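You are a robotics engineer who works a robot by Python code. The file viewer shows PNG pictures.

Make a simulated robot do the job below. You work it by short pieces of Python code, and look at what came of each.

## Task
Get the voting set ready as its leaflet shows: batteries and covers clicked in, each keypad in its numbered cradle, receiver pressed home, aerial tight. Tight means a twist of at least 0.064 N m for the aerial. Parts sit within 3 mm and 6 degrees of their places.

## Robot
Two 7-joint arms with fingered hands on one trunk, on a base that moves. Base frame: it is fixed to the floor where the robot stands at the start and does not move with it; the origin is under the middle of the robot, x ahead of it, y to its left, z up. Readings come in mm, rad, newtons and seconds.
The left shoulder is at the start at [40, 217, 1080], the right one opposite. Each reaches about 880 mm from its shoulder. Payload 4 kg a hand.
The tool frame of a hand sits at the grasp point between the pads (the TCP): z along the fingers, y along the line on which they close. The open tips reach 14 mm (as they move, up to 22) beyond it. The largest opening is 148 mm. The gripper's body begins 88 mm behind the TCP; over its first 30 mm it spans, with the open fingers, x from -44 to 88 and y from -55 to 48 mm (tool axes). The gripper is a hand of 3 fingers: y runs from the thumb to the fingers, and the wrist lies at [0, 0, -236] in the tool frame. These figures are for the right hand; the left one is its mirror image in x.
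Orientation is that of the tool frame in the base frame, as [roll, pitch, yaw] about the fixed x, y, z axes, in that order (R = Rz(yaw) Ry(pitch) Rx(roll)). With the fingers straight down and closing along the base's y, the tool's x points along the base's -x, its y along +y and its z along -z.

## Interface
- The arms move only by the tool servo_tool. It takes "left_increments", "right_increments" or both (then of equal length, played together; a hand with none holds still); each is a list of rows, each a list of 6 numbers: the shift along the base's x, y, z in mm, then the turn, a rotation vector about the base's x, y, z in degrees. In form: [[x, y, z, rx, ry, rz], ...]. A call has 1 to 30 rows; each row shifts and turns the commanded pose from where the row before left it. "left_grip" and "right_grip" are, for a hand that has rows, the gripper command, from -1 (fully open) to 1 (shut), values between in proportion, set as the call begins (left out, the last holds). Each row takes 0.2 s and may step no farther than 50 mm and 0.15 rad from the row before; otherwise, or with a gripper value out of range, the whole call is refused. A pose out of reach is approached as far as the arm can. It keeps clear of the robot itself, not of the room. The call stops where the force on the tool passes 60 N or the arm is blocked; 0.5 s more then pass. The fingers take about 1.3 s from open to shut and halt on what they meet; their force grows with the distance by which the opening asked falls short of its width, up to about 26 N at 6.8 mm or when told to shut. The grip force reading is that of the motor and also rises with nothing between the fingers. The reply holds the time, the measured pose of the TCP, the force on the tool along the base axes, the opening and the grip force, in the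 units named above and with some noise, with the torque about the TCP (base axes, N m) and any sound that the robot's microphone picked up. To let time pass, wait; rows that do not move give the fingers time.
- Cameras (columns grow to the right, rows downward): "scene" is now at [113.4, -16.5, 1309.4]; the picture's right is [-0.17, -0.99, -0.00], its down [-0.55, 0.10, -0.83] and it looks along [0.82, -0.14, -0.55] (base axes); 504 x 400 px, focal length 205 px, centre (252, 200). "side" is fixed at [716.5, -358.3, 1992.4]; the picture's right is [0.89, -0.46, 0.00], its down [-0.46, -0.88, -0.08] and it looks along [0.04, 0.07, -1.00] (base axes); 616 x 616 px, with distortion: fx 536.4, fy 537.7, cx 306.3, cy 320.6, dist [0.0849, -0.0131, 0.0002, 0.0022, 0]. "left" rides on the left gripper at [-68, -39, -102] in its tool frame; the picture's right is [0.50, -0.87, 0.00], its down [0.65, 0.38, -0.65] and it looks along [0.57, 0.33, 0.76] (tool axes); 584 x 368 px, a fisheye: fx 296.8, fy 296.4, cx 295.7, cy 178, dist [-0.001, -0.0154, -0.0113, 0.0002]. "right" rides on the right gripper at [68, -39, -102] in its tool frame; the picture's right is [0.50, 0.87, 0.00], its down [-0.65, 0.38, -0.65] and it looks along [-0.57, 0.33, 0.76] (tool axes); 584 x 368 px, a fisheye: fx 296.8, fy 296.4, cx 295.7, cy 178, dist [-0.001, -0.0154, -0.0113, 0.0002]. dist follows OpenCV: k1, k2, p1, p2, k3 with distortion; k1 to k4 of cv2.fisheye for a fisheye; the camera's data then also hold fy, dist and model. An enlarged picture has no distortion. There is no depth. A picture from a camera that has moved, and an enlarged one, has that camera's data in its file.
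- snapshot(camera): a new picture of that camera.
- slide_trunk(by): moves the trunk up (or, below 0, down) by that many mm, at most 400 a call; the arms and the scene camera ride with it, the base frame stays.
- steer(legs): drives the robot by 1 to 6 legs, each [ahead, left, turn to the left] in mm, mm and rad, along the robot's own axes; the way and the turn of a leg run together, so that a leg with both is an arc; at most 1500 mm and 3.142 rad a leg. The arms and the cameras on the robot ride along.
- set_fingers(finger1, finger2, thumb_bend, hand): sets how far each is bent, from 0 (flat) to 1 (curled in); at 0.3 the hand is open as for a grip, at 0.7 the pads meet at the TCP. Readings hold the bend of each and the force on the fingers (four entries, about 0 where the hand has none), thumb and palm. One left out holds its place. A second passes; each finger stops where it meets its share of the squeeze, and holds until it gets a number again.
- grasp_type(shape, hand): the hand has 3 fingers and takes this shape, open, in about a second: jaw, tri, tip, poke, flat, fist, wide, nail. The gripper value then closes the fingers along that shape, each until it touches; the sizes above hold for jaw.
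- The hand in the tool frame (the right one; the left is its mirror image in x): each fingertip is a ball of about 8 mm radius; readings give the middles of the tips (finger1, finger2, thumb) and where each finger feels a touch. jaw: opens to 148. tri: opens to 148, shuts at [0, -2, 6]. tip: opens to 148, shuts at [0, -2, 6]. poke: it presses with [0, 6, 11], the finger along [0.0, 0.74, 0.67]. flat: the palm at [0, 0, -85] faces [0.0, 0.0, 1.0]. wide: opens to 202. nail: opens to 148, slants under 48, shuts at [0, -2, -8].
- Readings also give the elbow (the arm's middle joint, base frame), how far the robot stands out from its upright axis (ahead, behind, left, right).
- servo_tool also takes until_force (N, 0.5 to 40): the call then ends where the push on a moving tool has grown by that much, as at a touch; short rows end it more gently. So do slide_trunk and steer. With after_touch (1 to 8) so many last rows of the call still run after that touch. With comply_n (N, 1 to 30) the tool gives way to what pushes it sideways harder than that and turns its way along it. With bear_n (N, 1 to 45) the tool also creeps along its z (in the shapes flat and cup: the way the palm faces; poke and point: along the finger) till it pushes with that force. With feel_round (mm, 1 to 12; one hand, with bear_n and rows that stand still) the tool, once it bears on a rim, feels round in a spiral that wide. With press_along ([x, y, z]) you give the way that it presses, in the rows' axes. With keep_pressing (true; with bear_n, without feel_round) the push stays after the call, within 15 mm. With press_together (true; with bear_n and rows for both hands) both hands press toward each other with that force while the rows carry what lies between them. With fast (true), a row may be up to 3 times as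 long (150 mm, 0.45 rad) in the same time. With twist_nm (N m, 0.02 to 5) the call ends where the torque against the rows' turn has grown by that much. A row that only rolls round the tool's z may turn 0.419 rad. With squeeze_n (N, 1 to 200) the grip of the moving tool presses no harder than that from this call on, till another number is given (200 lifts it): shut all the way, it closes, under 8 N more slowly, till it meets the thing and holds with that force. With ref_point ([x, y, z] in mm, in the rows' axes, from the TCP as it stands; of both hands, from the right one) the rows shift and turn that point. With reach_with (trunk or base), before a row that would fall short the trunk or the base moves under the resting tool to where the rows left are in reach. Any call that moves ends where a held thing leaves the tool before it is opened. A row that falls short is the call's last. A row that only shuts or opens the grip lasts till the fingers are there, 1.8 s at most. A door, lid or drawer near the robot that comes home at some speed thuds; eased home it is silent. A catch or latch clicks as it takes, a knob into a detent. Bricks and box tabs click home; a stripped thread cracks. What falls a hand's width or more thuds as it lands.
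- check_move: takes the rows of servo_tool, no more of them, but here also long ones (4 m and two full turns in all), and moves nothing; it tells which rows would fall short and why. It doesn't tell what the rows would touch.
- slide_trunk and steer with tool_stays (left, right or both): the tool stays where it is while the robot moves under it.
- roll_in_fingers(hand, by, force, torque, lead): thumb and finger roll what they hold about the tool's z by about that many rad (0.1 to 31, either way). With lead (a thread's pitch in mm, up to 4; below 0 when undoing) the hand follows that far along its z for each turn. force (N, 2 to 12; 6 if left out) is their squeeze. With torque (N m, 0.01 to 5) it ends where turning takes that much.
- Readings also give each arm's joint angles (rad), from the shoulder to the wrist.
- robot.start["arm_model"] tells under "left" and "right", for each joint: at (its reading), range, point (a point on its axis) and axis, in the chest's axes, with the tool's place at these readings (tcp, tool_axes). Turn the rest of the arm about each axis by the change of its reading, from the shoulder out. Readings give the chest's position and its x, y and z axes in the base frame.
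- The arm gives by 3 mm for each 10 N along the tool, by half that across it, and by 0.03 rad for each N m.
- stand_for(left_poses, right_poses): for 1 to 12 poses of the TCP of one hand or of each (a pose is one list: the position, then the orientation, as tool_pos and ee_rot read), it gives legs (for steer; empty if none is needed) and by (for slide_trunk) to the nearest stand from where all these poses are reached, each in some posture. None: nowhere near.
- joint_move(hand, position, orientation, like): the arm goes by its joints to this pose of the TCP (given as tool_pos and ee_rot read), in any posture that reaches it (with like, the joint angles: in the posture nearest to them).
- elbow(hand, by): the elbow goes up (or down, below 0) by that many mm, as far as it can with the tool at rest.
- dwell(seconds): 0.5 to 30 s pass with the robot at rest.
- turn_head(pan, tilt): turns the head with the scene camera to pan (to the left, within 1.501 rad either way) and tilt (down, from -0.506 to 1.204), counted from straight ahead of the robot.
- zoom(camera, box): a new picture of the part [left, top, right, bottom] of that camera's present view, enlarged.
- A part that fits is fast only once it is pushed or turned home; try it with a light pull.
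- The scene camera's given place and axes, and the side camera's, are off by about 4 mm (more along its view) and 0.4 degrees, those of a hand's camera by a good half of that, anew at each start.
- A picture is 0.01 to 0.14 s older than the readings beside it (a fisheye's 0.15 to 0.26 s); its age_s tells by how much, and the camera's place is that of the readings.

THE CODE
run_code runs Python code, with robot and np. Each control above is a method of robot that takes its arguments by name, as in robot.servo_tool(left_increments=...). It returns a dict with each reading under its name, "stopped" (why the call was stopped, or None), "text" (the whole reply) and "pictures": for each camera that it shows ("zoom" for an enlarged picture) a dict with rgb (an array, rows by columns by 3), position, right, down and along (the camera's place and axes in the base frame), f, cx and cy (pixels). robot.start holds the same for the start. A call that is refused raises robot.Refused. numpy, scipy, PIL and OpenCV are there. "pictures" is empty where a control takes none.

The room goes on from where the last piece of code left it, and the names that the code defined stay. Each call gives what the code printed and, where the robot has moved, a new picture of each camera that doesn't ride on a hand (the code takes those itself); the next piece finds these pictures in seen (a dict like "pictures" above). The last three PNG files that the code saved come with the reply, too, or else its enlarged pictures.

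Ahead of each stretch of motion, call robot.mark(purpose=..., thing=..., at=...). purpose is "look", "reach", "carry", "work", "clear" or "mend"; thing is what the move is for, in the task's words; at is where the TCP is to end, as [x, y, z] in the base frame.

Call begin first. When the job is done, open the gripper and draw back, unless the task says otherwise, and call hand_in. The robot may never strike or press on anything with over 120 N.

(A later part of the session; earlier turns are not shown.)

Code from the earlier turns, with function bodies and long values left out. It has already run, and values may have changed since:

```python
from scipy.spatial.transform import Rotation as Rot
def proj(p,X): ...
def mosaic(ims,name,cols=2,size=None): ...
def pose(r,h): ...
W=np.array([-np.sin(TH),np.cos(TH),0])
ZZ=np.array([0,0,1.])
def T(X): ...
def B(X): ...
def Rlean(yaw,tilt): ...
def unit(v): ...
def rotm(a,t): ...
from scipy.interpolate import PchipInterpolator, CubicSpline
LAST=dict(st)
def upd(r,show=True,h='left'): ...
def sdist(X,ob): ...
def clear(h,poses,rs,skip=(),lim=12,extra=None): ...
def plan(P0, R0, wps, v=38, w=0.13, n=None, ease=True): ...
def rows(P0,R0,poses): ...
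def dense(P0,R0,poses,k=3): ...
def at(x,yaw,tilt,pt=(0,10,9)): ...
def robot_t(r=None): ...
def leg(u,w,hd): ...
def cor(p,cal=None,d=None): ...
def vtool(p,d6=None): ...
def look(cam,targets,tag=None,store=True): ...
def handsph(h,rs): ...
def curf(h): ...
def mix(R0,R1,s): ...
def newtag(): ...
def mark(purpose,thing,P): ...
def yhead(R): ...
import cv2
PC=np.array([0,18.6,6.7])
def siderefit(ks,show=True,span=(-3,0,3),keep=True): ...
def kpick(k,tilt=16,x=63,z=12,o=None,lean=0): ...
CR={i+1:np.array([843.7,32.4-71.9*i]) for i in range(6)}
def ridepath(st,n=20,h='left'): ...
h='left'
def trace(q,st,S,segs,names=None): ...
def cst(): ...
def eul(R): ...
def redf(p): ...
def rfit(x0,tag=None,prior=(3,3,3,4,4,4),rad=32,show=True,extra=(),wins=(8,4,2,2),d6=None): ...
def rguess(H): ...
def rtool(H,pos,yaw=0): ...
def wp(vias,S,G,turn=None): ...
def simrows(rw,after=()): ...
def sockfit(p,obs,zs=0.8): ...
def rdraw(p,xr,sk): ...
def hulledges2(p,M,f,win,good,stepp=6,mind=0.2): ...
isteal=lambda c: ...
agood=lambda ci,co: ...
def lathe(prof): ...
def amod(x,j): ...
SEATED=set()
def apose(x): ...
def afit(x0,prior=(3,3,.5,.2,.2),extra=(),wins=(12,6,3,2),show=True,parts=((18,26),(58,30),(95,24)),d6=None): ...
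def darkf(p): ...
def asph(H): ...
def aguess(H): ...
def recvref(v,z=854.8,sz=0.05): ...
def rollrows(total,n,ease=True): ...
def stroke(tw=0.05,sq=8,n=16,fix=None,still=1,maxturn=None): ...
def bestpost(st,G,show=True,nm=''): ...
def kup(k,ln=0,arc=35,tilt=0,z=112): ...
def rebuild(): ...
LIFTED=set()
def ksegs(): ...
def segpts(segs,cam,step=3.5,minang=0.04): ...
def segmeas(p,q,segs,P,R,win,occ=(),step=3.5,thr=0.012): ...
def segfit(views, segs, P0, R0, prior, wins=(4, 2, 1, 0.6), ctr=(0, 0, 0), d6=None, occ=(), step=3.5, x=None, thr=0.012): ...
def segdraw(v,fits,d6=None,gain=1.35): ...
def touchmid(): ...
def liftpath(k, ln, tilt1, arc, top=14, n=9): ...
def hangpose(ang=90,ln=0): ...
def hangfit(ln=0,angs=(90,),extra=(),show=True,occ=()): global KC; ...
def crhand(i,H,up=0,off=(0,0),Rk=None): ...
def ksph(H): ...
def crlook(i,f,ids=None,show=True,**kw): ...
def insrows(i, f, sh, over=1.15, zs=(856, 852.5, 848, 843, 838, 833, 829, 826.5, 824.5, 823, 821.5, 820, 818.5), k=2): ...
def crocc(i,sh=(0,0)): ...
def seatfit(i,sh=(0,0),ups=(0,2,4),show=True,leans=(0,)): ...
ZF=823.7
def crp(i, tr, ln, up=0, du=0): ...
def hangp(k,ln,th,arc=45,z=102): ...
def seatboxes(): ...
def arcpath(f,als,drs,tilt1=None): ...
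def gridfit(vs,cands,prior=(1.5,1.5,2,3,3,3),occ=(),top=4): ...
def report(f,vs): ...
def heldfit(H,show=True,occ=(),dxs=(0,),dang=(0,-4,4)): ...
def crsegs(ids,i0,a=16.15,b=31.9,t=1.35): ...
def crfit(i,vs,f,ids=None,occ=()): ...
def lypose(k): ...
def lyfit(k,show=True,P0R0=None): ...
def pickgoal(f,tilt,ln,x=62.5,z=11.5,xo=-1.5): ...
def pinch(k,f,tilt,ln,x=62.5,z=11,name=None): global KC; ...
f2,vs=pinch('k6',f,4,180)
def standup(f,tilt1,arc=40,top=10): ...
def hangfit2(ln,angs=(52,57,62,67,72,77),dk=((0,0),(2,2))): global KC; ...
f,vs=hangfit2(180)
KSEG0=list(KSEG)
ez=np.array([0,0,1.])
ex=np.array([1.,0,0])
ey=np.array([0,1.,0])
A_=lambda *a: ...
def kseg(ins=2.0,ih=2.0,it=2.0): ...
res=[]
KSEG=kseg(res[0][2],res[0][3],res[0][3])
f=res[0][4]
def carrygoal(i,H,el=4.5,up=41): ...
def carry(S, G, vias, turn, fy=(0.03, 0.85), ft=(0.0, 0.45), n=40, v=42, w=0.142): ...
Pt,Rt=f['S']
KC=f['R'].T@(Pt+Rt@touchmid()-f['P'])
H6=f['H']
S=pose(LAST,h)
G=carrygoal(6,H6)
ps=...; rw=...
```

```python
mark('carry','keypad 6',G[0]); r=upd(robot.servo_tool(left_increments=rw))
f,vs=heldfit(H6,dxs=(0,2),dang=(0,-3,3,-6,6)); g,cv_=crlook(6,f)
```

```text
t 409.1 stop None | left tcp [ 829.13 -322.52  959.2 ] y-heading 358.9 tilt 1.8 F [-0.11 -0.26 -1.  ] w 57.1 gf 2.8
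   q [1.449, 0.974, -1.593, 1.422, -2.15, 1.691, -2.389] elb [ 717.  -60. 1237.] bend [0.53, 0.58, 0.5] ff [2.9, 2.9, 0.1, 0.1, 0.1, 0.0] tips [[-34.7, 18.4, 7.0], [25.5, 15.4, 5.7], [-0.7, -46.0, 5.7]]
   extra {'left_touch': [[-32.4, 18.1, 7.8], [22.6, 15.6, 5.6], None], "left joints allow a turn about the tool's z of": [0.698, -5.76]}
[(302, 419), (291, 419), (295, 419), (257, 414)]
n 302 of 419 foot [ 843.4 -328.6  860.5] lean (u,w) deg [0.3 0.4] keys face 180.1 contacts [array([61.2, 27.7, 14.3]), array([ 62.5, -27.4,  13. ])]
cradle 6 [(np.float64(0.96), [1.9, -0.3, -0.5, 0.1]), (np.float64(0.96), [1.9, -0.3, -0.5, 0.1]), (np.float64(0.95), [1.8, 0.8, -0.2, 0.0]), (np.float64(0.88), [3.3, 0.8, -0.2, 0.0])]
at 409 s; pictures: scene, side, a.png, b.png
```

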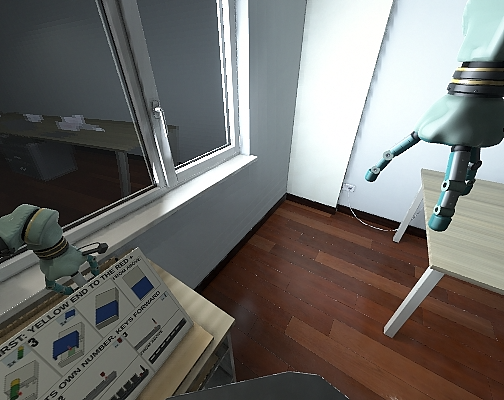

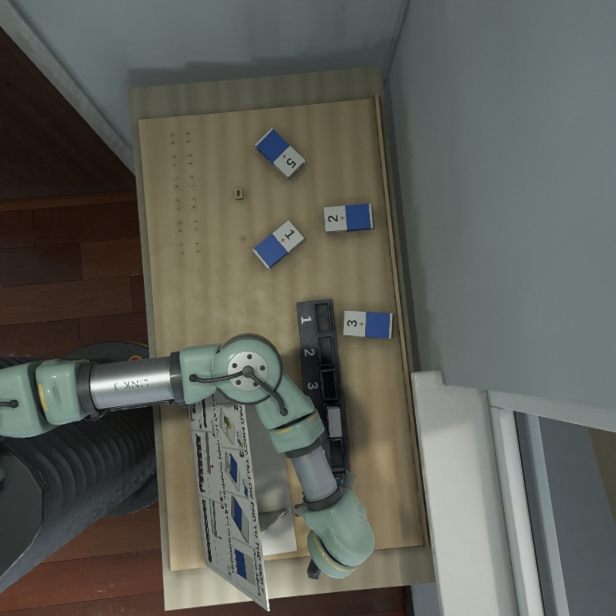

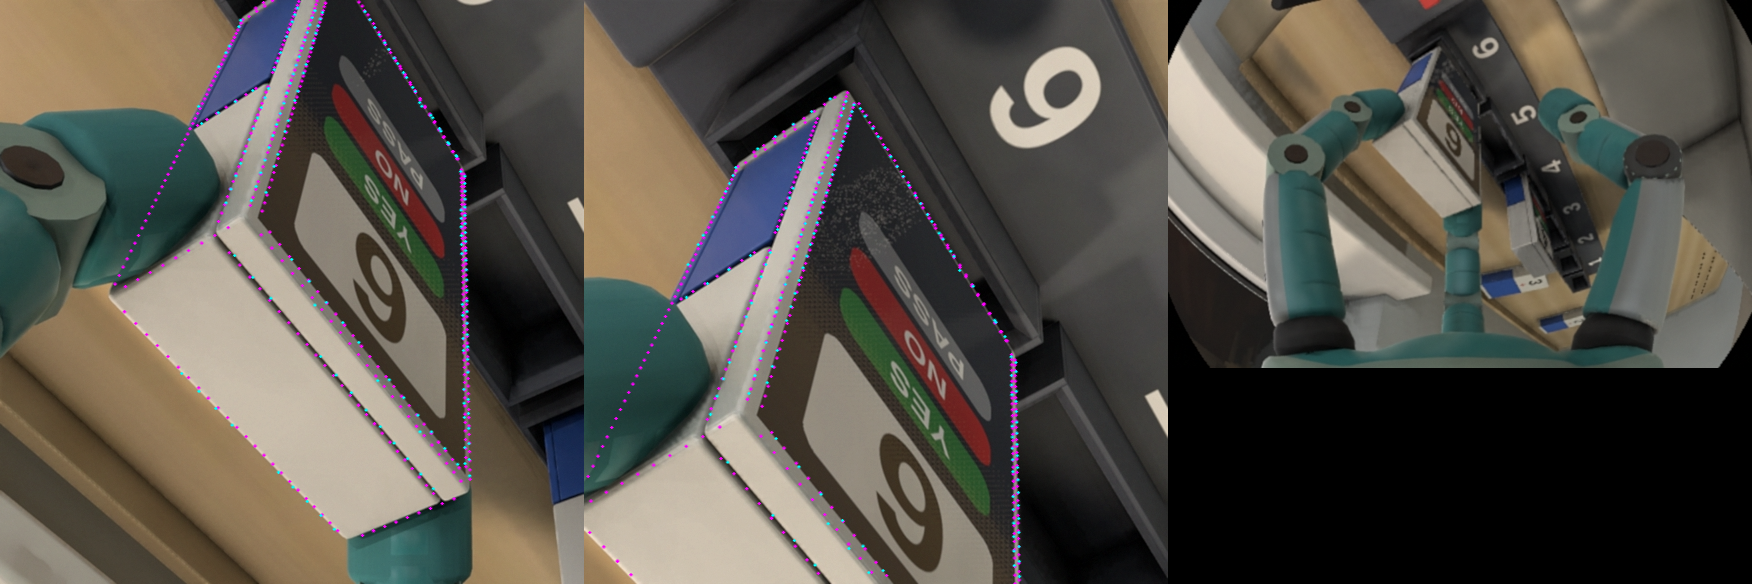

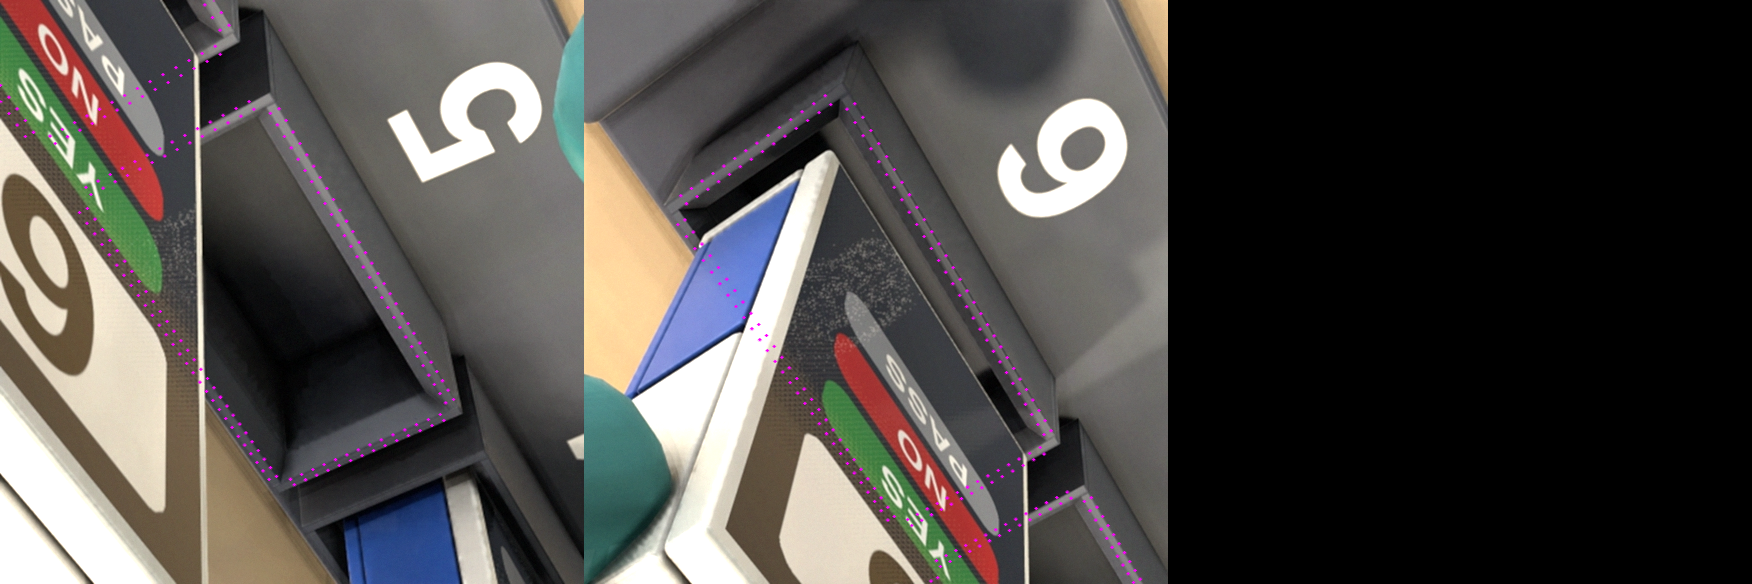

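```python
def seat(i,f,sh,purpose='carry',f1=0.47,f2=0.49):
    rw,ps=insrows(i,f,sh,zs=(855.5,852,847.5,842.5,837.5,832.5,828.5,826,824.3,822.8,821.3,819.8))
    print(clear(h,ps,curf(h),lim=20)); mark(purpose,'keypad %d'%i,ps[-4][0])
    r=upd(robot.servo_tool(left_increments=rw,until_force=2.5))
    f,vs=seatfit(i,sh,ups=(1,3),leans=(0,-2,2))
    if abs(f['foot'][2]-823.5)<1.8:
        mark('clear','keypad %d'%i,pose(LAST,h)[0]); r=upd(robot.set_fingers(finger1=f1,finger2=f2,hand='left'))
        f,vs=seatfit(i,sh,ups=(1,3),leans=(0,-2,2))
    return f,vs
f,vs=seat(6,f,(1.9,0.2))
```

```text
{}
t 412.3 stop stopped in row 12 (left hand): the force on the tool changed by as much as was asked; the commanded pose now lies on the row's line, as far along as the tool got | left tcp [ 831.12 -323.44  922.5 ] y-heading 359.0 tilt 1.7 F [1.13 0.13 0.4 ] w 57.1 gf 3.1
   q [1.374, 0.956, -1.59, 1.386, -2.152, 1.607, -2.363] elb [ 710.  -64. 1218.] bend [0.53, 0.58, 0.5] ff [3.3, 3.3, 0.0, 0.0, 0.1, 0.0] tips [[-34.7, 18.4, 7.0], [25.5, 15.4, 5.7], [-0.7, -46.0, 5.7]]
   extra {'left_touch': [[-32.0, 18.2, 7.0], [22.2, 16.4, 5.6], None], "left joints allow a turn about the tool's z of": [0.698, -5.76], 'stopped in row 12 (left hand)': "the force on the tool changed by as much as was asked; the commanded pose now lies on the row's line, as far along as the tool got"}
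[171, 185, 166, 185, 185, 148] of 318 foot [ 846.2 -327.4  824.8] top [ 844.5 -328.3  928.7] lean [-0.9 -0.5] keys face 180.4 sd [0.29 0.32 0.45 0.22 0.24 0.2 ]
t 413.5 stop None | left tcp [ 830.97 -323.61  922.6 ] y-heading 359.0 tilt 1.7 F [0.22 0.52 0.  ] w 68.4 gf 0.0
   q [1.374, 0.955, -1.59, 1.386, -2.152, 1.607, -2.363] elb [ 710.  -64. 1218.] bend [0.47, 0.5, 0.5] ff [0.1, 0.0, 0.0, 0.1, 0.0, 0.1] tips [[-43.6, 25.7, 5.8], [39.1, 23.1, 5.8], [-0.7, -46.0, 5.7]]
   extra {'left_mean force': [-0.04, -0.14, 0.2], 'right_mean force': [0.04, 0.02, -0.15]}
[221, 205, 220, 216, 211, 193] of 342 foot [ 845.7 -328.   824.6] top [ 844.9 -328.5  928.6] lean [-0.4 -0.3] keys face 180.0 sd [0.24 0.25 0.46 0.21 0.25 0.15]
at 413 s; pictures: scene, side, a.png
```

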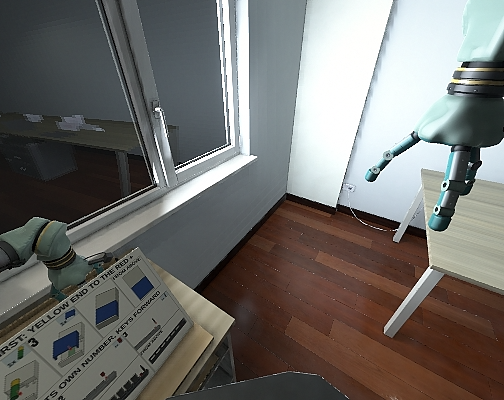

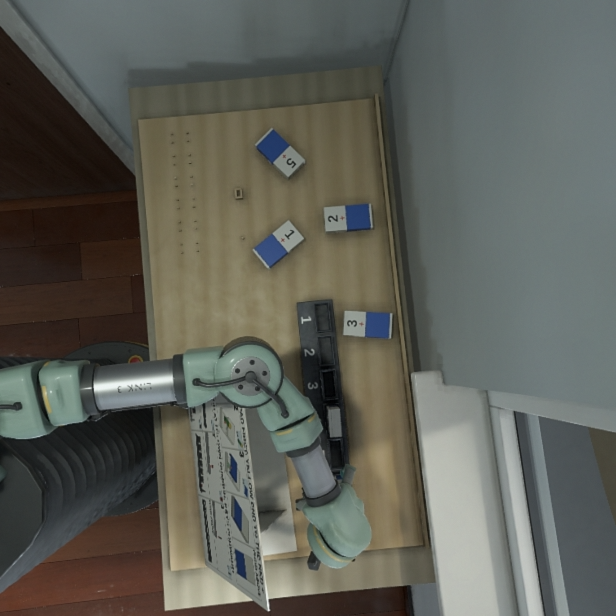

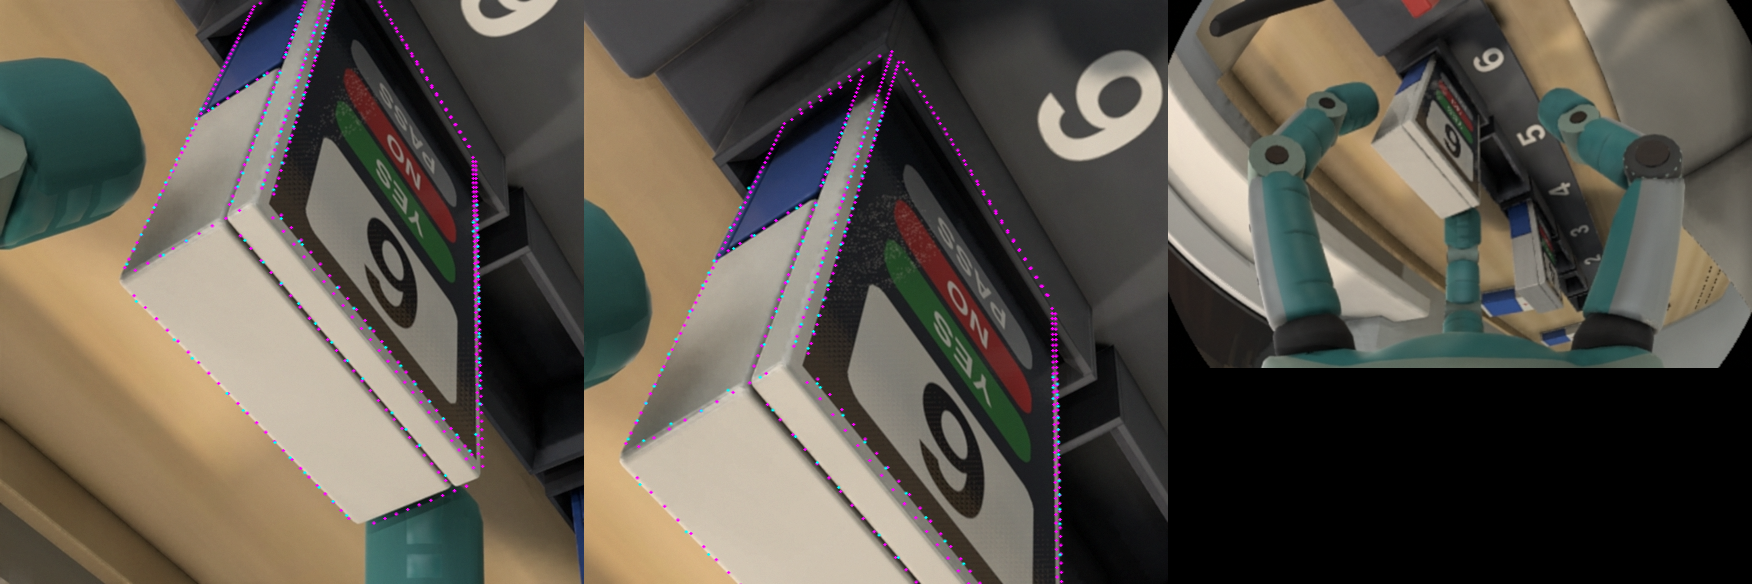

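```python
SEATED.append(6) if isinstance(SEATED,list) else SEATED.add(6)
LIFTED.discard('k6'); rebuild(); seatboxes()
P,R=pose(LAST,h); tips=np.array(LAST['left_fingertips'])
vz,full=look(h,[('f1',T(P+R@(tips[0]+[-5,3,-15])),38),('f2',T(P+R@(tips[1]+[5,3,-15])),38),('th',T(P+R@(tips[2]+[0,-5,-15])),38)],newtag())
def drawsph(v,S_,P,R):
    im=np.clip(v['rgb']*1.5,0,255).astype(np.uint8); q=cor(v,None,None); Pt,Rt=vtool(v,None)
    for s in S_:
        X=Pt+Rt@s[:3]; d=X-q['position']; dep=d@q['along']
        if dep<15: continue
        a=unit(np.cross(d,q['right'])); b=unit(np.cross(d,a)); pts=proj(q,np.array([X+s[3]*(np.cos(t)*a+np.sin(t)*b) for t in np.linspace(0,6.28,40)]))
        if np.abs(pts).max()<4000: cv2.polylines(im,[np.round(pts).astype(np.int32)],True,(255,0,255),1,cv2.LINE_AA)
    return im
S_=handsph(h,curf(h))[:30]
mosaic([drawsph(v_,S_[[0,1,2,3,4,5,6,10,11,12,13,14,15,16,20,21,22,23,24,25,26]],P,R) for v_ in vz],'a.png',cols=3)
```

```text
at 413 s; pictures: a.png
```

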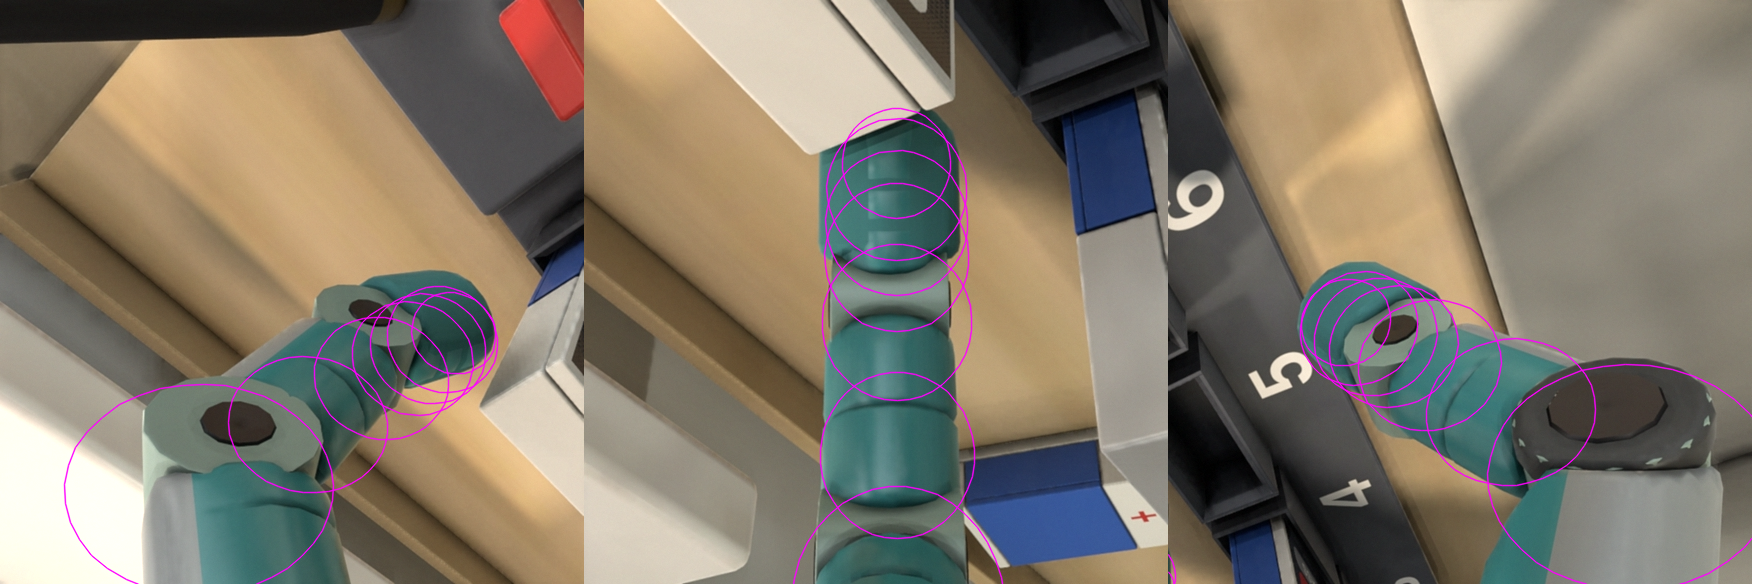

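```python
def nbclear(P,R,rs,ids):
    S_=handsph(h,rs); X=T(P+S_[:,:3]@R.T); return min(float((sdist(X,(np.array([CR[j][0],CR[j][1],ZF+52]),np.array([11.25,27,52.]),np.eye(3)))-S_[:,3]).min()) for j in ids)
for ln in (0,180):
    for tr in (-25,-12,0,12,25):
        out=[]
        for rr in (40.5,43.5):
            for up in np.arange(0,30,0.5):
                P,R=at((CR[5][0]+2,CR[5][1],ZF+31+63+up),180 if ln==0 else 0,tr if ln==0 else -tr,(0,20,6.5))
                if nbclear(P,R,[rr,rr,46],[4,6])>0: break
            out.append(up)
        print('ln',ln,'lean to robot',tr,'least height (x=63): pinched, opened',out)
```

```text
ln 0 lean to robot -25 least height (x=63): pinched, opened [np.float64(12.0), np.float64(13.5)]
ln 0 lean to robot -12 least height (x=63): pinched, opened [np.float64(11.5), np.float64(14.0)]
ln 0 lean to robot 0 least height (x=63): pinched, opened [np.float64(12.0), np.float64(14.5)]
ln 0 lean to robot 12 least height (x=63): pinched, opened [np.float64(12.0), np.float64(15.0)]
ln 0 lean to robot 25 least height (x=63): pinched, opened [np.float64(12.5), np.float64(15.5)]
ln 180 lean to robot -25 least height (x=63): pinched, opened [np.float64(12.5), np.float64(15.5)]
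ln 180 lean to robot -12 least height (x=63): pinched, opened [np.float64(12.0), np.float64(15.0)]
ln 180 lean to robot 0 least height (x=63): pinched, opened [np.float64(12.0), np.float64(14.5)]
ln 180 lean to robot 12 least height (x=63): pinched, opened [np.float64(11.5), np.float64(14.0)]
ln 180 lean to robot 25 least height (x=63): pinched, opened [np.float64(12.0), np.float64(13.5)]
at 413 s; pictures: none, as the robot has not moved
```

```python
S=pose(LAST,h); S1=(S[0]+[0,0,52],S[1]); q0,_=trace(np.array(LAST['left_joint angles']),cst(),S,[(S1,[],None)])
def ride(Sx,st):
    u0,w0,h0=robot_t(); Rz=rotm(ZZ,np.radians(st[2]-h0)); c0=B([u0,w0,0]); return c0+B([st[0]-u0,st[1]-w0,0])+Rz@(Sx[0]-c0),Rz@Sx[1]
def hov(G,d=34): return (G[0]+[0,0,d],G[1])
for st in ([166,-80,-52,1262],[166,-30,-52,1262],[166,0,-58,1262],[164,-40,-47.6,1262]):
    st=np.array(st,float); print('stand',st); S2=ride(S1,st); print('  hand',T(S2[0]).round())
    seq=[(hov(kpick('k5',4,lean=180)),[(835,-100,985),(830,200,930)],130),(kpick('k5',4,lean=180),[],None),(hangp('k5',180,26,arc=35),[],None),
         (crp(5,0,180,up=38),[(860,150,960),(908,-100,962),(900,-240,960)],-130),(crp(5,0,180,up=14),[],None),(crp(5,0,180,up=50),[],None),
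         (hov(kpick('k3',15,x=61)),[(890,-120,975),(915,0,900)],171),(kpick('k3',15,x=61),[],None),(hangp('k3',0,24,arc=35),[],None),(crp(3,0,0,up=38),[(900,-60,960)],None),(crp(3,0,0,up=50),[],None),
         (hov(kpick('k2',24)),[(870,100,950)],None),(kpick('k2',24),[],None),(hangp('k2',0,26,arc=35),[],None),(crp(2,0,0,up=38),[(870,80,960)],None),(crp(2,0,0,up=50),[],None),
         (hov(kpick('k1',4,lean=180)),[(830,100,950)],34),(kpick('k1',4,lean=180),[],None),(hangp('k1',180,26,arc=35),[],None),(crp(1,0,180,up=38),[(800,120,960)],-214),(crp(1,0,180,up=14),[],None)]
    trace(q0,st,S2,seq,names='h5 p5 u5 c5 s5 r5 h3 p3 u3 c3 r3 h2 p2 u2 c2 r2 h1 p1 u1 c1 s1'.split())
```

```text
17  1.76 -2.38] e0 lf152 mg0.52 sp0.11 [ 724.    3. 1230.]
   s5     [ 1.38  0.91 -1.55  1.3  -2.17  1.71 -2.36] e0 lf140 mg0.63 sp0.03 [ 722.    1. 1217.]
   r5     [ 1.46  0.93 -1.56  1.33 -2.17  1.79 -2.39] e0 lf151 mg0.61 sp0.04 [ 725.    4. 1236.]
   h3     [ 0.84  1.45 -1.3   1.45 -2.12  1.09  0.56] e0 lf161 mg0.67 sp0.12 [ 679.  200. 1220.]
   p3     [ 0.79  1.4  -1.32  1.39 -2.1   1.    0.59] e0 lf160 mg0.75 sp0.05 [ 682.  189. 1204.]
   u3     [ 0.9   1.51 -1.25  1.54 -2.25  1.1   0.64] e0 lf164 mg0.61 sp0.05 [ 673.  214. 1239.]
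   c3     [ 1.16  1.23 -1.21  1.45 -2.29  1.85  0.51] e0 lf164 mg0.56 sp0.17 [ 710.  122. 1214.]
   r3     [ 1.19  1.24 -1.21  1.45 -2.3   1.89  0.5 ] e0 lf167 mg0.57 sp0.02 [ 710.  123. 1218.]
   h2     [ 0.94  1.81 -1.86  1.46 -1.74  0.4   0.62] e0 lf175 mg0.58 sp0.10 [ 612.  290. 1290.]
   p2     [ 0.94  1.73 -1.96  1.39 -1.71  0.28  0.7 ] e0 lf296 mg0.60 sp0.06 [ 627.  276. 1272.]
   u2     [ 0.97  1.86 -1.7   1.41 -1.68  0.58  0.4 ] e0 lf300 mg0.67 sp0.09 [ 603.  297. 1301.]
   c2     [ 0.99  1.4  -1.08  1.52 -2.22  1.79  0.45] e0 lf186 mg0.64 sp0.10 [ 690.  179. 1225.]
   r2     [ 1.02  1.4  -1.08  1.53 -2.23  1.83  0.44] e0 lf189 mg0.63 sp0.02 [ 690.  180. 1229.]
   h1     [ 0.83  1.82 -1.71  1.52 -1.57  0.82  0.91] e0 lf196 mg0.68 sp0.09 [ 614.  286. 1301.]
   p1     [ 0.83  1.75 -1.8   1.46 -1.51  0.72  0.92] e0 lf280 mg0.76 sp0.05 [ 627.  275. 1282.]
   u1     [ 0.88  1.71 -1.7   1.06 -1.2   1.57  0.08] e0 lf291 mg0.78 sp0.20 [ 636.  266. 1273.]
   c1     [ 0.86  1.64 -1.12  1.72 -2.03  1.56 -2.6 ] e0 lf183 mg0.40 sp0.10 [ 655.  242. 1270.]
   s1     [ 0.83  1.61 -1.16  1.7  -2.01  1.48 -2.57] e0 lf180 mg0.42 sp0.04 [ 658.  238. 1264.]
stand [ 166.  -30.  -52. 1262.]
  hand [ 822. -204.  975.]
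   h5     [ 1.45  1.89 -2.16  1.2  -1.45  1.04 -1.09] e0 lf170 mg0.40 sp0.07 [ 582.  367. 1256.]
   p5     [ 1.56  1.83 -2.38  1.13 -1.32  0.94 -1.13] e0 lf360 mg0.18 sp0.12 [ 596.  354. 1241.]
   u5     [ 1.19  1.73 -1.88  1.13 -1.96  1.64 -1.06] e0 lf349 mg0.29 sp0.14 [ 629.  324. 1264.]
   c5     [ 1.43  0.78 -1.52  1.15 -2.2   1.79 -2.42] e0 lf146 mg0.48 sp0.13 [ 716.    1. 1225.]
   s5     [ 1.38  0.77 -1.51  1.13 -2.2   1.74 -2.41] e0 lf133 mg0.59 sp0.02 [ 714.   -1. 1211.]
   r5     [ 1.45  0.78 -1.53  1.16 -2.2   1.81 -2.43] e0 lf144 mg0.57 sp0.04 [ 717.    2. 1231.]
   h3     [ 0.74  1.34 -1.08  1.44 -2.27  1.26  0.56] e0 lf155 mg0.59 sp0.11 [ 687.  223. 1191.]
   p3     [ 0.7   1.29 -1.09  1.37 -2.27  1.17  0.58] e0 lf165 mg0.59 sp0.04 [ 687.  214. 1174.]
   u3     [ 0.8   1.4  -1.05  1.52 -2.39  1.27  0.63] e0 lf168 mg0.47 sp0.05 [ 685.  236. 1212.]
   c3     [ 1.14  1.1  -1.11  1.36 -2.42  1.96  0.48] e0 lf159 mg0.43 sp0.16 [ 716.  127. 1195.]
   r3     [ 1.16  1.1  -1.11  1.37 -2.42  1.99  0.47] e0 lf163 mg0.44 sp0.02 [ 717.  127. 1200.]
   h2     [ 0.68  1.77 -1.59  1.56 -2.01  0.45  0.95] e0 lf171 mg0.45 sp0.11 [ 629.  322. 1296.]
   p2     [ 0.67  1.7  -1.66  1.49 -2.07  0.37  1.07] e0 lf302 mg0.79 sp0.06 [ 640.  311. 1274.]
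   u2     [ 0.7   1.82 -1.45  1.51 -1.85  0.58  0.68] e0 lf304 mg0.74 sp0.11 [ 621.  328. 1312.]
   c2     [ 0.94  1.25 -0.93  1.47 -2.39  1.94  0.43] e0 lf183 mg0.47 sp0.12 [ 702.  189. 1197.]
   r2     [ 0.97  1.26 -0.93  1.48 -2.4   1.98  0.42] e0 lf186 mg0.46 sp0.02 [ 703.  190. 1202.]
   h1     [ 0.53  1.79 -1.41  1.61 -1.65  0.8   1.11] e0 lf195 mg0.51 sp0.11 [ 633.  316. 1307.]
   p1     [ 0.52  1.71 -1.46  1.55 -1.64  0.73  1.13] e0 lf282 mg0.82 sp0.04 [ 643.  307. 1284.]
   u1     [ 0.6   1.71 -1.38  1.2  -1.18  1.48  0.25] e0 lf295 mg0.83 sp0.21 [ 644.  306. 1283.]
   c1     [ 0.71  1.51 -0.87  1.71 -2.17  1.71 -2.57] e0 lf183 mg0.44 sp0.11 [ 673.  263. 1240.]
   s1     [ 0.67  1.49 -0.89  1.69 -2.15  1.64 -2.54] e0 lf180 mg0.45 sp0.04 [ 675.  260. 1233.]
stand [ 166.    0.  -58. 1262.]
  hand [ 801. -241.  975.]
   h5     [ 1.56  2.05 -2.17  1.28 -1.62  1.1  -1.02] e0 lf168 mg0.40 sp0.08 [ 576.  387. 1247.]
   p5     [ 1.68  2.02 -2.33  1.21 -1.58  1.04 -1.03] e0 lf365 mg0.23 sp0.09 [ 585.  379. 1226.]
   u5     [ 1.17  1.84 -1.93  1.22 -1.88  1.56 -0.98] e0 lf352 mg0.29 sp0.11 [ 639.  332. 1279.]
   c5     [ 1.37  0.86 -1.43  1.17 -2.26  1.83 -2.41] e0 lf142 mg0.48 sp0.13 [ 724.    5. 1217.]
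   s5     [ 1.32  0.85 -1.42  1.14 -2.26  1.78 -2.4 ] e0 lf129 mg0.60 sp0.03 [ 722.    3. 1204.]
   r5     [ 1.4   0.87 -1.44  1.17 -2.27  1.86 -2.42] e0 lf140 mg0.58 sp0.04 [ 725.    5. 1223.]
   h3     [ 0.62  1.43 -1.03  1.48 -2.22  1.18  0.67] e0 lf151 mg0.60 sp0.12 [ 703.  227. 1210.]
   p3     [ 0.58  1.38 -1.05  1.42 -2.22  1.1   0.7 ] e0 lf169 mg0.65 sp0.04 [ 704.  217. 1192.]
   u3     [ 0.67  1.5  -1.    1.57 -2.34  1.19  0.75] e0 lf171 mg0.52 sp0.05 [ 701.  239. 1233.]
   c3     [ 1.03  1.18 -0.99  1.4  -2.42  1.97  0.52] e0 lf163 mg0.44 sp0.17 [ 726.  133. 1193.]
   r3     [ 1.06  1.18 -1.    1.4  -2.43  2.    0.51] e0 lf166 mg0.43 sp0.02 [ 727.  133. 1199.]
   h2     [ 0.68  1.84 -1.71  1.61 -2.14  0.37  1.21] e0 lf176 mg0.46 sp0.12 [ 650.  315. 1313.]
   p2     [ 0.74  1.77 -1.82  1.55 -2.26  0.32  1.36] e0 lf302 mg0.60 sp0.08 [ 660.  306. 1288.]
   u2     [ 0.6   1.91 -1.52  1.57 -1.85  0.44  0.88] e0 lf304 mg0.66 sp0.13 [ 643.  317. 1339.]
   c2     [ 0.71  1.33 -0.7   1.51 -2.39  1.94  0.48] e0 lf187 mg0.48 sp0.16 [ 712.  196. 1197.]
   r2     [ 0.74  1.34 -0.7   1.52 -2.4   1.98  0.46] e0 lf190 mg0.47 sp0.02 [ 713.  197. 1202.]
   h1     [ 0.42  1.86 -1.47  1.67 -1.52  0.62  1.2 ] e0 lf199 mg0.55 sp0.16 [ 659.  299. 1331.]
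   p1     [ 0.41  1.78 -1.51  1.61 -1.53  0.57  1.23] e0 lf282 mg0.75 sp0.04 [ 669.  292. 1305.]
   u1     [ 0.58  1.8  -1.54  1.28 -0.97  1.34  0.24] e0 lf295 mg0.75 sp0.26 [ 662.  301. 1307.]
   c1     [ 0.42  1.64 -0.71  1.75 -2.    1.52 -2.43] e0 lf183 mg0.57 sp0.11 [ 689.  263. 1278.]
   s1     [ 0.4   1.61 -0.74  1.73 -2.01  1.46 -2.41] e0 lf180 mg0.58 sp0.03 [ 692.  260. 1267.]
stand [ 164.   -40.   -47.6 1262. ]
  hand [ 832. -163.  975.]
   h5     [ 1.28  1.77 -2.06  1.16 -1.35  1.01 -1.12] e0 lf172 mg0.51 sp0.09 [ 586.  360. 1261.]
   p5     [ 1.32  1.68 -2.26  1.09 -1.14  0.88 -1.18] e0 lf363 mg0.31 sp0.12 [ 604.  343. 1248.]
   u5     [ 1.22  1.63 -1.83  1.08 -2.04  1.7  -1.11] e0 lf353 mg0.41 sp0.22 [ 622.  324. 1252.]
   c5     [ 1.47  0.67 -1.6   1.07 -2.14  1.75 -2.45] e0 lf147 mg0.47 sp0.16 [ 704.   -6. 1231.]
   s5     [ 1.42  0.66 -1.59  1.04 -2.14  1.71 -2.45] e0 lf134 mg0.55 sp0.02 [ 702.   -8. 1217.]
   r5     [ 1.49  0.68 -1.6   1.08 -2.14  1.77 -2.46] e0 lf146 mg0.54 sp0.03 [ 705.   -5. 1238.]
   h3     [ 0.85  1.24 -1.13  1.38 -2.32  1.31  0.49] e0 lf157 mg0.55 sp0.11 [ 677.  220. 1177.]
   p3     [ 0.8   1.19 -1.13  1.31 -2.31  1.23  0.51] e0 lf162 mg0.55 sp0.04 [ 676.  211. 1161.]
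   u3     [ 0.92  1.29 -1.1   1.47 -2.43  1.32  0.55] e0 lf164 mg0.43 sp0.05 [ 676.  232. 1197.]
   c3     [ 1.22  1.   -1.19  1.29 -2.41  1.95  0.45] e0 lf156 mg0.42 sp0.15 [ 707.  121. 1197.]
   r3     [ 1.25  1.01 -1.2   1.3  -2.41  1.97  0.44] e0 lf159 mg0.45 sp0.01 [ 708.  122. 1203.]
   h2     [ 0.69  1.7  -1.48  1.52 -2.    0.56  0.81] e0 lf168 mg0.46 sp0.11 [ 613.  334. 1277.]
   p2     [ 0.66  1.63 -1.54  1.45 -2.03  0.48  0.89] e0 lf302 mg0.83 sp0.04 [ 623.  323. 1257.]
   u2     [ 0.75  1.73 -1.37  1.47 -1.92  0.71  0.58] e0 lf304 mg0.83 sp0.08 [ 608.  338. 1289.]
   c2     [ 1.09  1.16 -1.07  1.41 -2.39  1.94  0.4 ] e0 lf180 mg0.47 sp0.11 [ 694.  184. 1197.]
   r2     [ 1.12  1.17 -1.08  1.42 -2.4   1.98  0.39] e0 lf183 mg0.46 sp0.02 [ 695.  184. 1203.]
   h1     [ 0.59  1.71 -1.33  1.57 -1.76  0.95  1.06] e0 lf192 mg0.49 sp0.10 [ 615.  331. 1283.]
   p1     [ 0.56  1.64 -1.37  1.51 -1.75  0.88  1.08] e0 lf282 mg0.89 sp0.04 [ 624.  322. 1262.]
   u1     [ 0.64  1.61 -1.26  1.15 -1.38  1.61  0.26] e0 lf295 mg0.91 sp0.18 [ 629.  316. 1258.]
   c1     [ 1.    1.4  -1.11  1.66 -2.23  1.78 -2.63] e0 lf183 mg0.37 sp0.10 [ 666.  260. 1227.]
   s1     [ 0.95  1.39 -1.12  1.64 -2.21  1.7  -2.59] e0 lf180 mg0.39 sp0.04 [ 666.  258. 1219.]
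at 413 s; pictures: none, as the robot has not moved
```

```python
S=pose(LAST,h); ps1=[(S[0]+B([0,-1,10]),S[1]),(S[0]+B([0,-1,36]),S[1]),(S[0]+B([0,0,54]),S[1])]
mark('clear','keypad 6',ps1[-1][0]); r=upd(robot.servo_tool(left_increments=rows(*S,ps1)))
f,vs=seatfit(6,(1.9,0.2),ups=(2,),leans=(0,-2,2))
u0,w0,h0=robot_t(); st=np.array([163,-45,h0,1262]); rp=ridepath(st); print(robot_t(),leg(*st[:3]),clear(h,rp,curf(h),lim=60),T(rp[-1][0]))
```

```text
t 414.6 stop None | left tcp [ 829.79 -319.88  976.  ] y-heading 358.8 tilt 1.7 F [-0.41 -0.06 -1.3 ] w 68.5 gf 0.1
   q [1.492, 0.981, -1.607, 1.436, -2.152, 1.726, -2.398] elb [ 717.  -57. 1247.] bend [0.47, 0.49, 0.5] ff [0.1, 0.0, 0.0, 0.0, 0.0, 0.0] tips [[-43.6, 25.7, 5.8], [39.1, 23.1, 6.6], [-0.7, -46.0, 5.7]]
   extra {"left joints allow a turn about the tool's z of": [0.698, -5.76]}
[255, 245, 150] of 374 foot [ 844.8 -326.1  825.2] top [ 844.5 -326.5  929.2] lean [-0.2 -0.2] keys face 179.8 sd [0.26 0.26 0.63 0.22 0.24 0.16]
(np.float64(163.08926965061744), np.float64(-200.86485537502122), np.float64(-47.599780549368866)) [-115.15902731029097, 105.03456354502774, 0.0] {'aerial2': (49.9, 0, 1), 'seat4': (33.7, 9, 10), 'seat6': (35.8, 2, 0)} [ 829.7  -164.02  976.  ]
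at 415 s; pictures: scene, side, a.png
```

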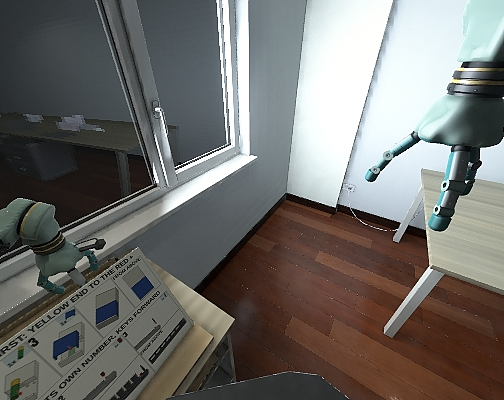

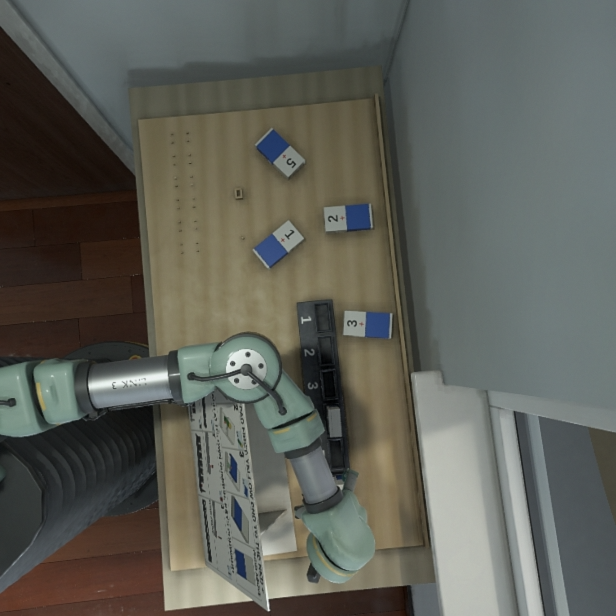

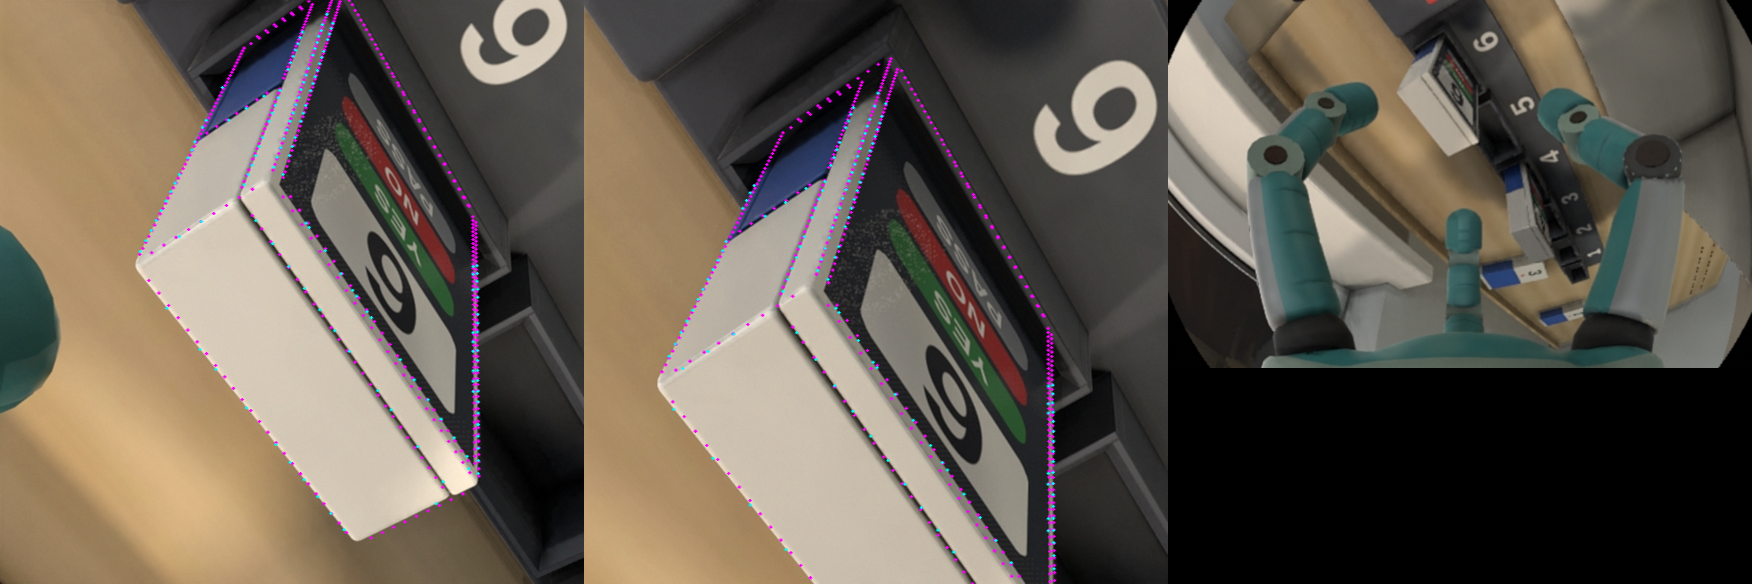

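```python
siderefit(['k5'],show=False)
Gp=kpick('k5',4,lean=180); G=hov(Gp)
mark('reach','keypad 5',G[0]); r=upd(robot.steer(legs=[leg(*st[:3])])); print(cst())
S=pose(LAST,h); rw,ps=carry(S,G,[(848,-60,972),(835,200,930),(820,345,880)],130,fy=(0.02,0.95),ft=(0.3,0.95),v=44)
print(clear(h,dense(*S,ps),curf(h),lim=25),robot.check_move(left_increments=rw)['text'][:30]); simrows(rw,after=[(Gp,[],None),(hangp('k5',180,28,arc=35),[],None)])
```

```text
k5 [772.83 421.88 309.97] moved [ 0.04 -0.14  0.04] 42
t 417.0 stop None | left tcp [ 830.04 -163.93  976.3 ] y-heading 359.1 tilt 1.7 F [ 0.04 -0.09 -1.1 ] w 68.5 gf 0.1
   q [1.492, 0.983, -1.607, 1.438, -2.154, 1.728, -2.398] elb [ 713.  102. 1247.] bend [0.47, 0.49, 0.5] ff [0.0, 0.0, 0.0, 0.1, 0.1, 0.1] tips [[-43.6, 25.7, 5.8], [39.1, 23.1, 6.6], [-0.7, -46.0, 5.7]]
[ 159.87  -43.51  -47.54 1264.3 ]
19 rows, max step 33 mm 0.138 rad
{'k5h': (18.4, 56, 10), 'k5all': (18.4, 56, 10)} every row is in reach
left fin
  sim [ 1.31  1.75 -2.09  1.12 -1.32  1.01 -1.15] e0 lf169 mg0.47 ew356 [ 586.  353. 1260.]
   0      [ 1.33  1.66 -2.3   1.04 -1.08  0.88 -1.23] e0 lf361 mg0.27 sp0.14 [ 605.  334. 1248.]
   1      [ 1.3   1.59 -1.94  1.01 -2.04  1.72 -1.14] e0 lf346 mg0.35 sp0.25 [ 627.  310. 1248.]
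at 417 s; pictures: scene, side, 1340_zoom.png
```

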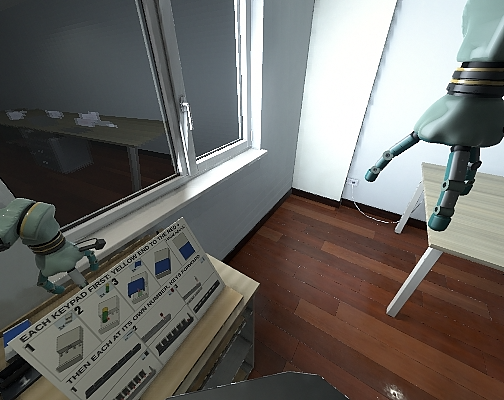

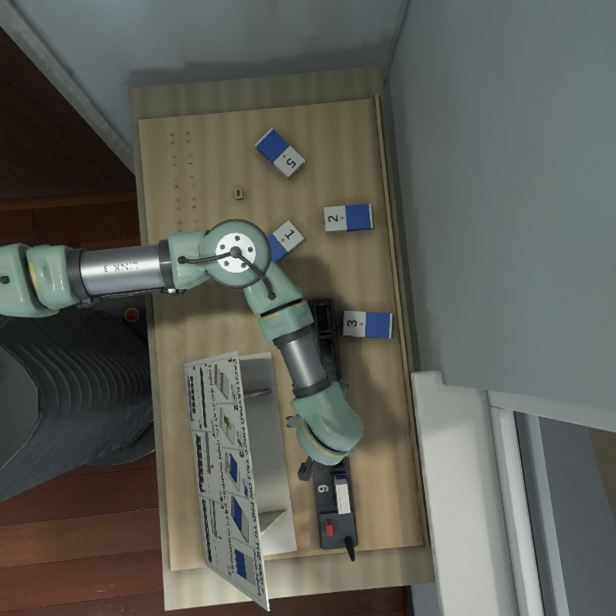

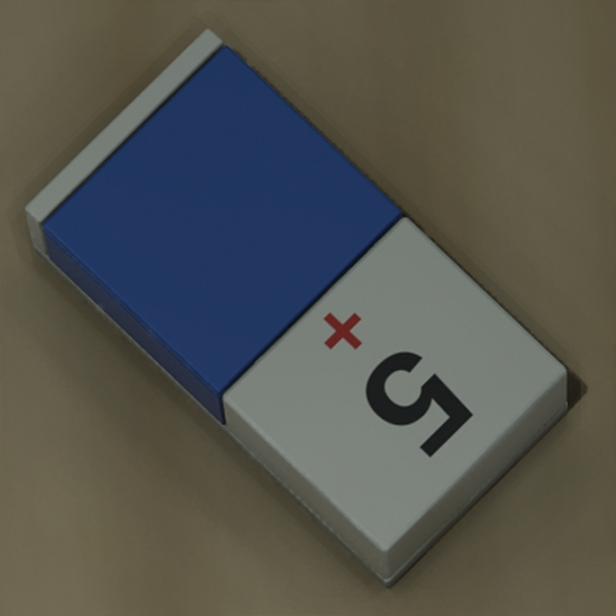

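```python
r=upd(robot.servo_tool(left_increments=rw)); f,vs=lyfit('k5'); Gp=pickgoal(f,4,180); print(T(Gp[0]),T(f['S'][0]))
```

```text
t 421.3 stop None | left tcp [824.11 362.11 866.4 ] y-heading 130.1 tilt 4.1 F [-1.89 -0.65  0.5 ] w 68.5 gf 0.0
   q [1.312, 1.777, -2.079, 1.15, -1.346, 1.014, -1.143] elb [ 580.  358. 1262.] bend [0.47, 0.49, 0.5] ff [0.0, 0.1, 0.0, 0.1, 0.0, 0.1] tips [[-43.6, 25.7, 5.8], [39.1, 23.1, 6.6], [-0.7, -46.0, 5.7]]
   extra {"left joints allow a turn about the tool's z of": [1.745, -4.189]}
k5 [68, 99, 103, 71, 100, 94, 79, 74, 100] of 137 shift [-0.7  2.7 -0.2] heading 310.0 sd [0.17 0.05 0.2  0.17 0.18 0.1 ]
[822.71 361.8  830.88] [824.13 361.91 866.7 ]
at 421 s; pictures: scene, side, a.png
```

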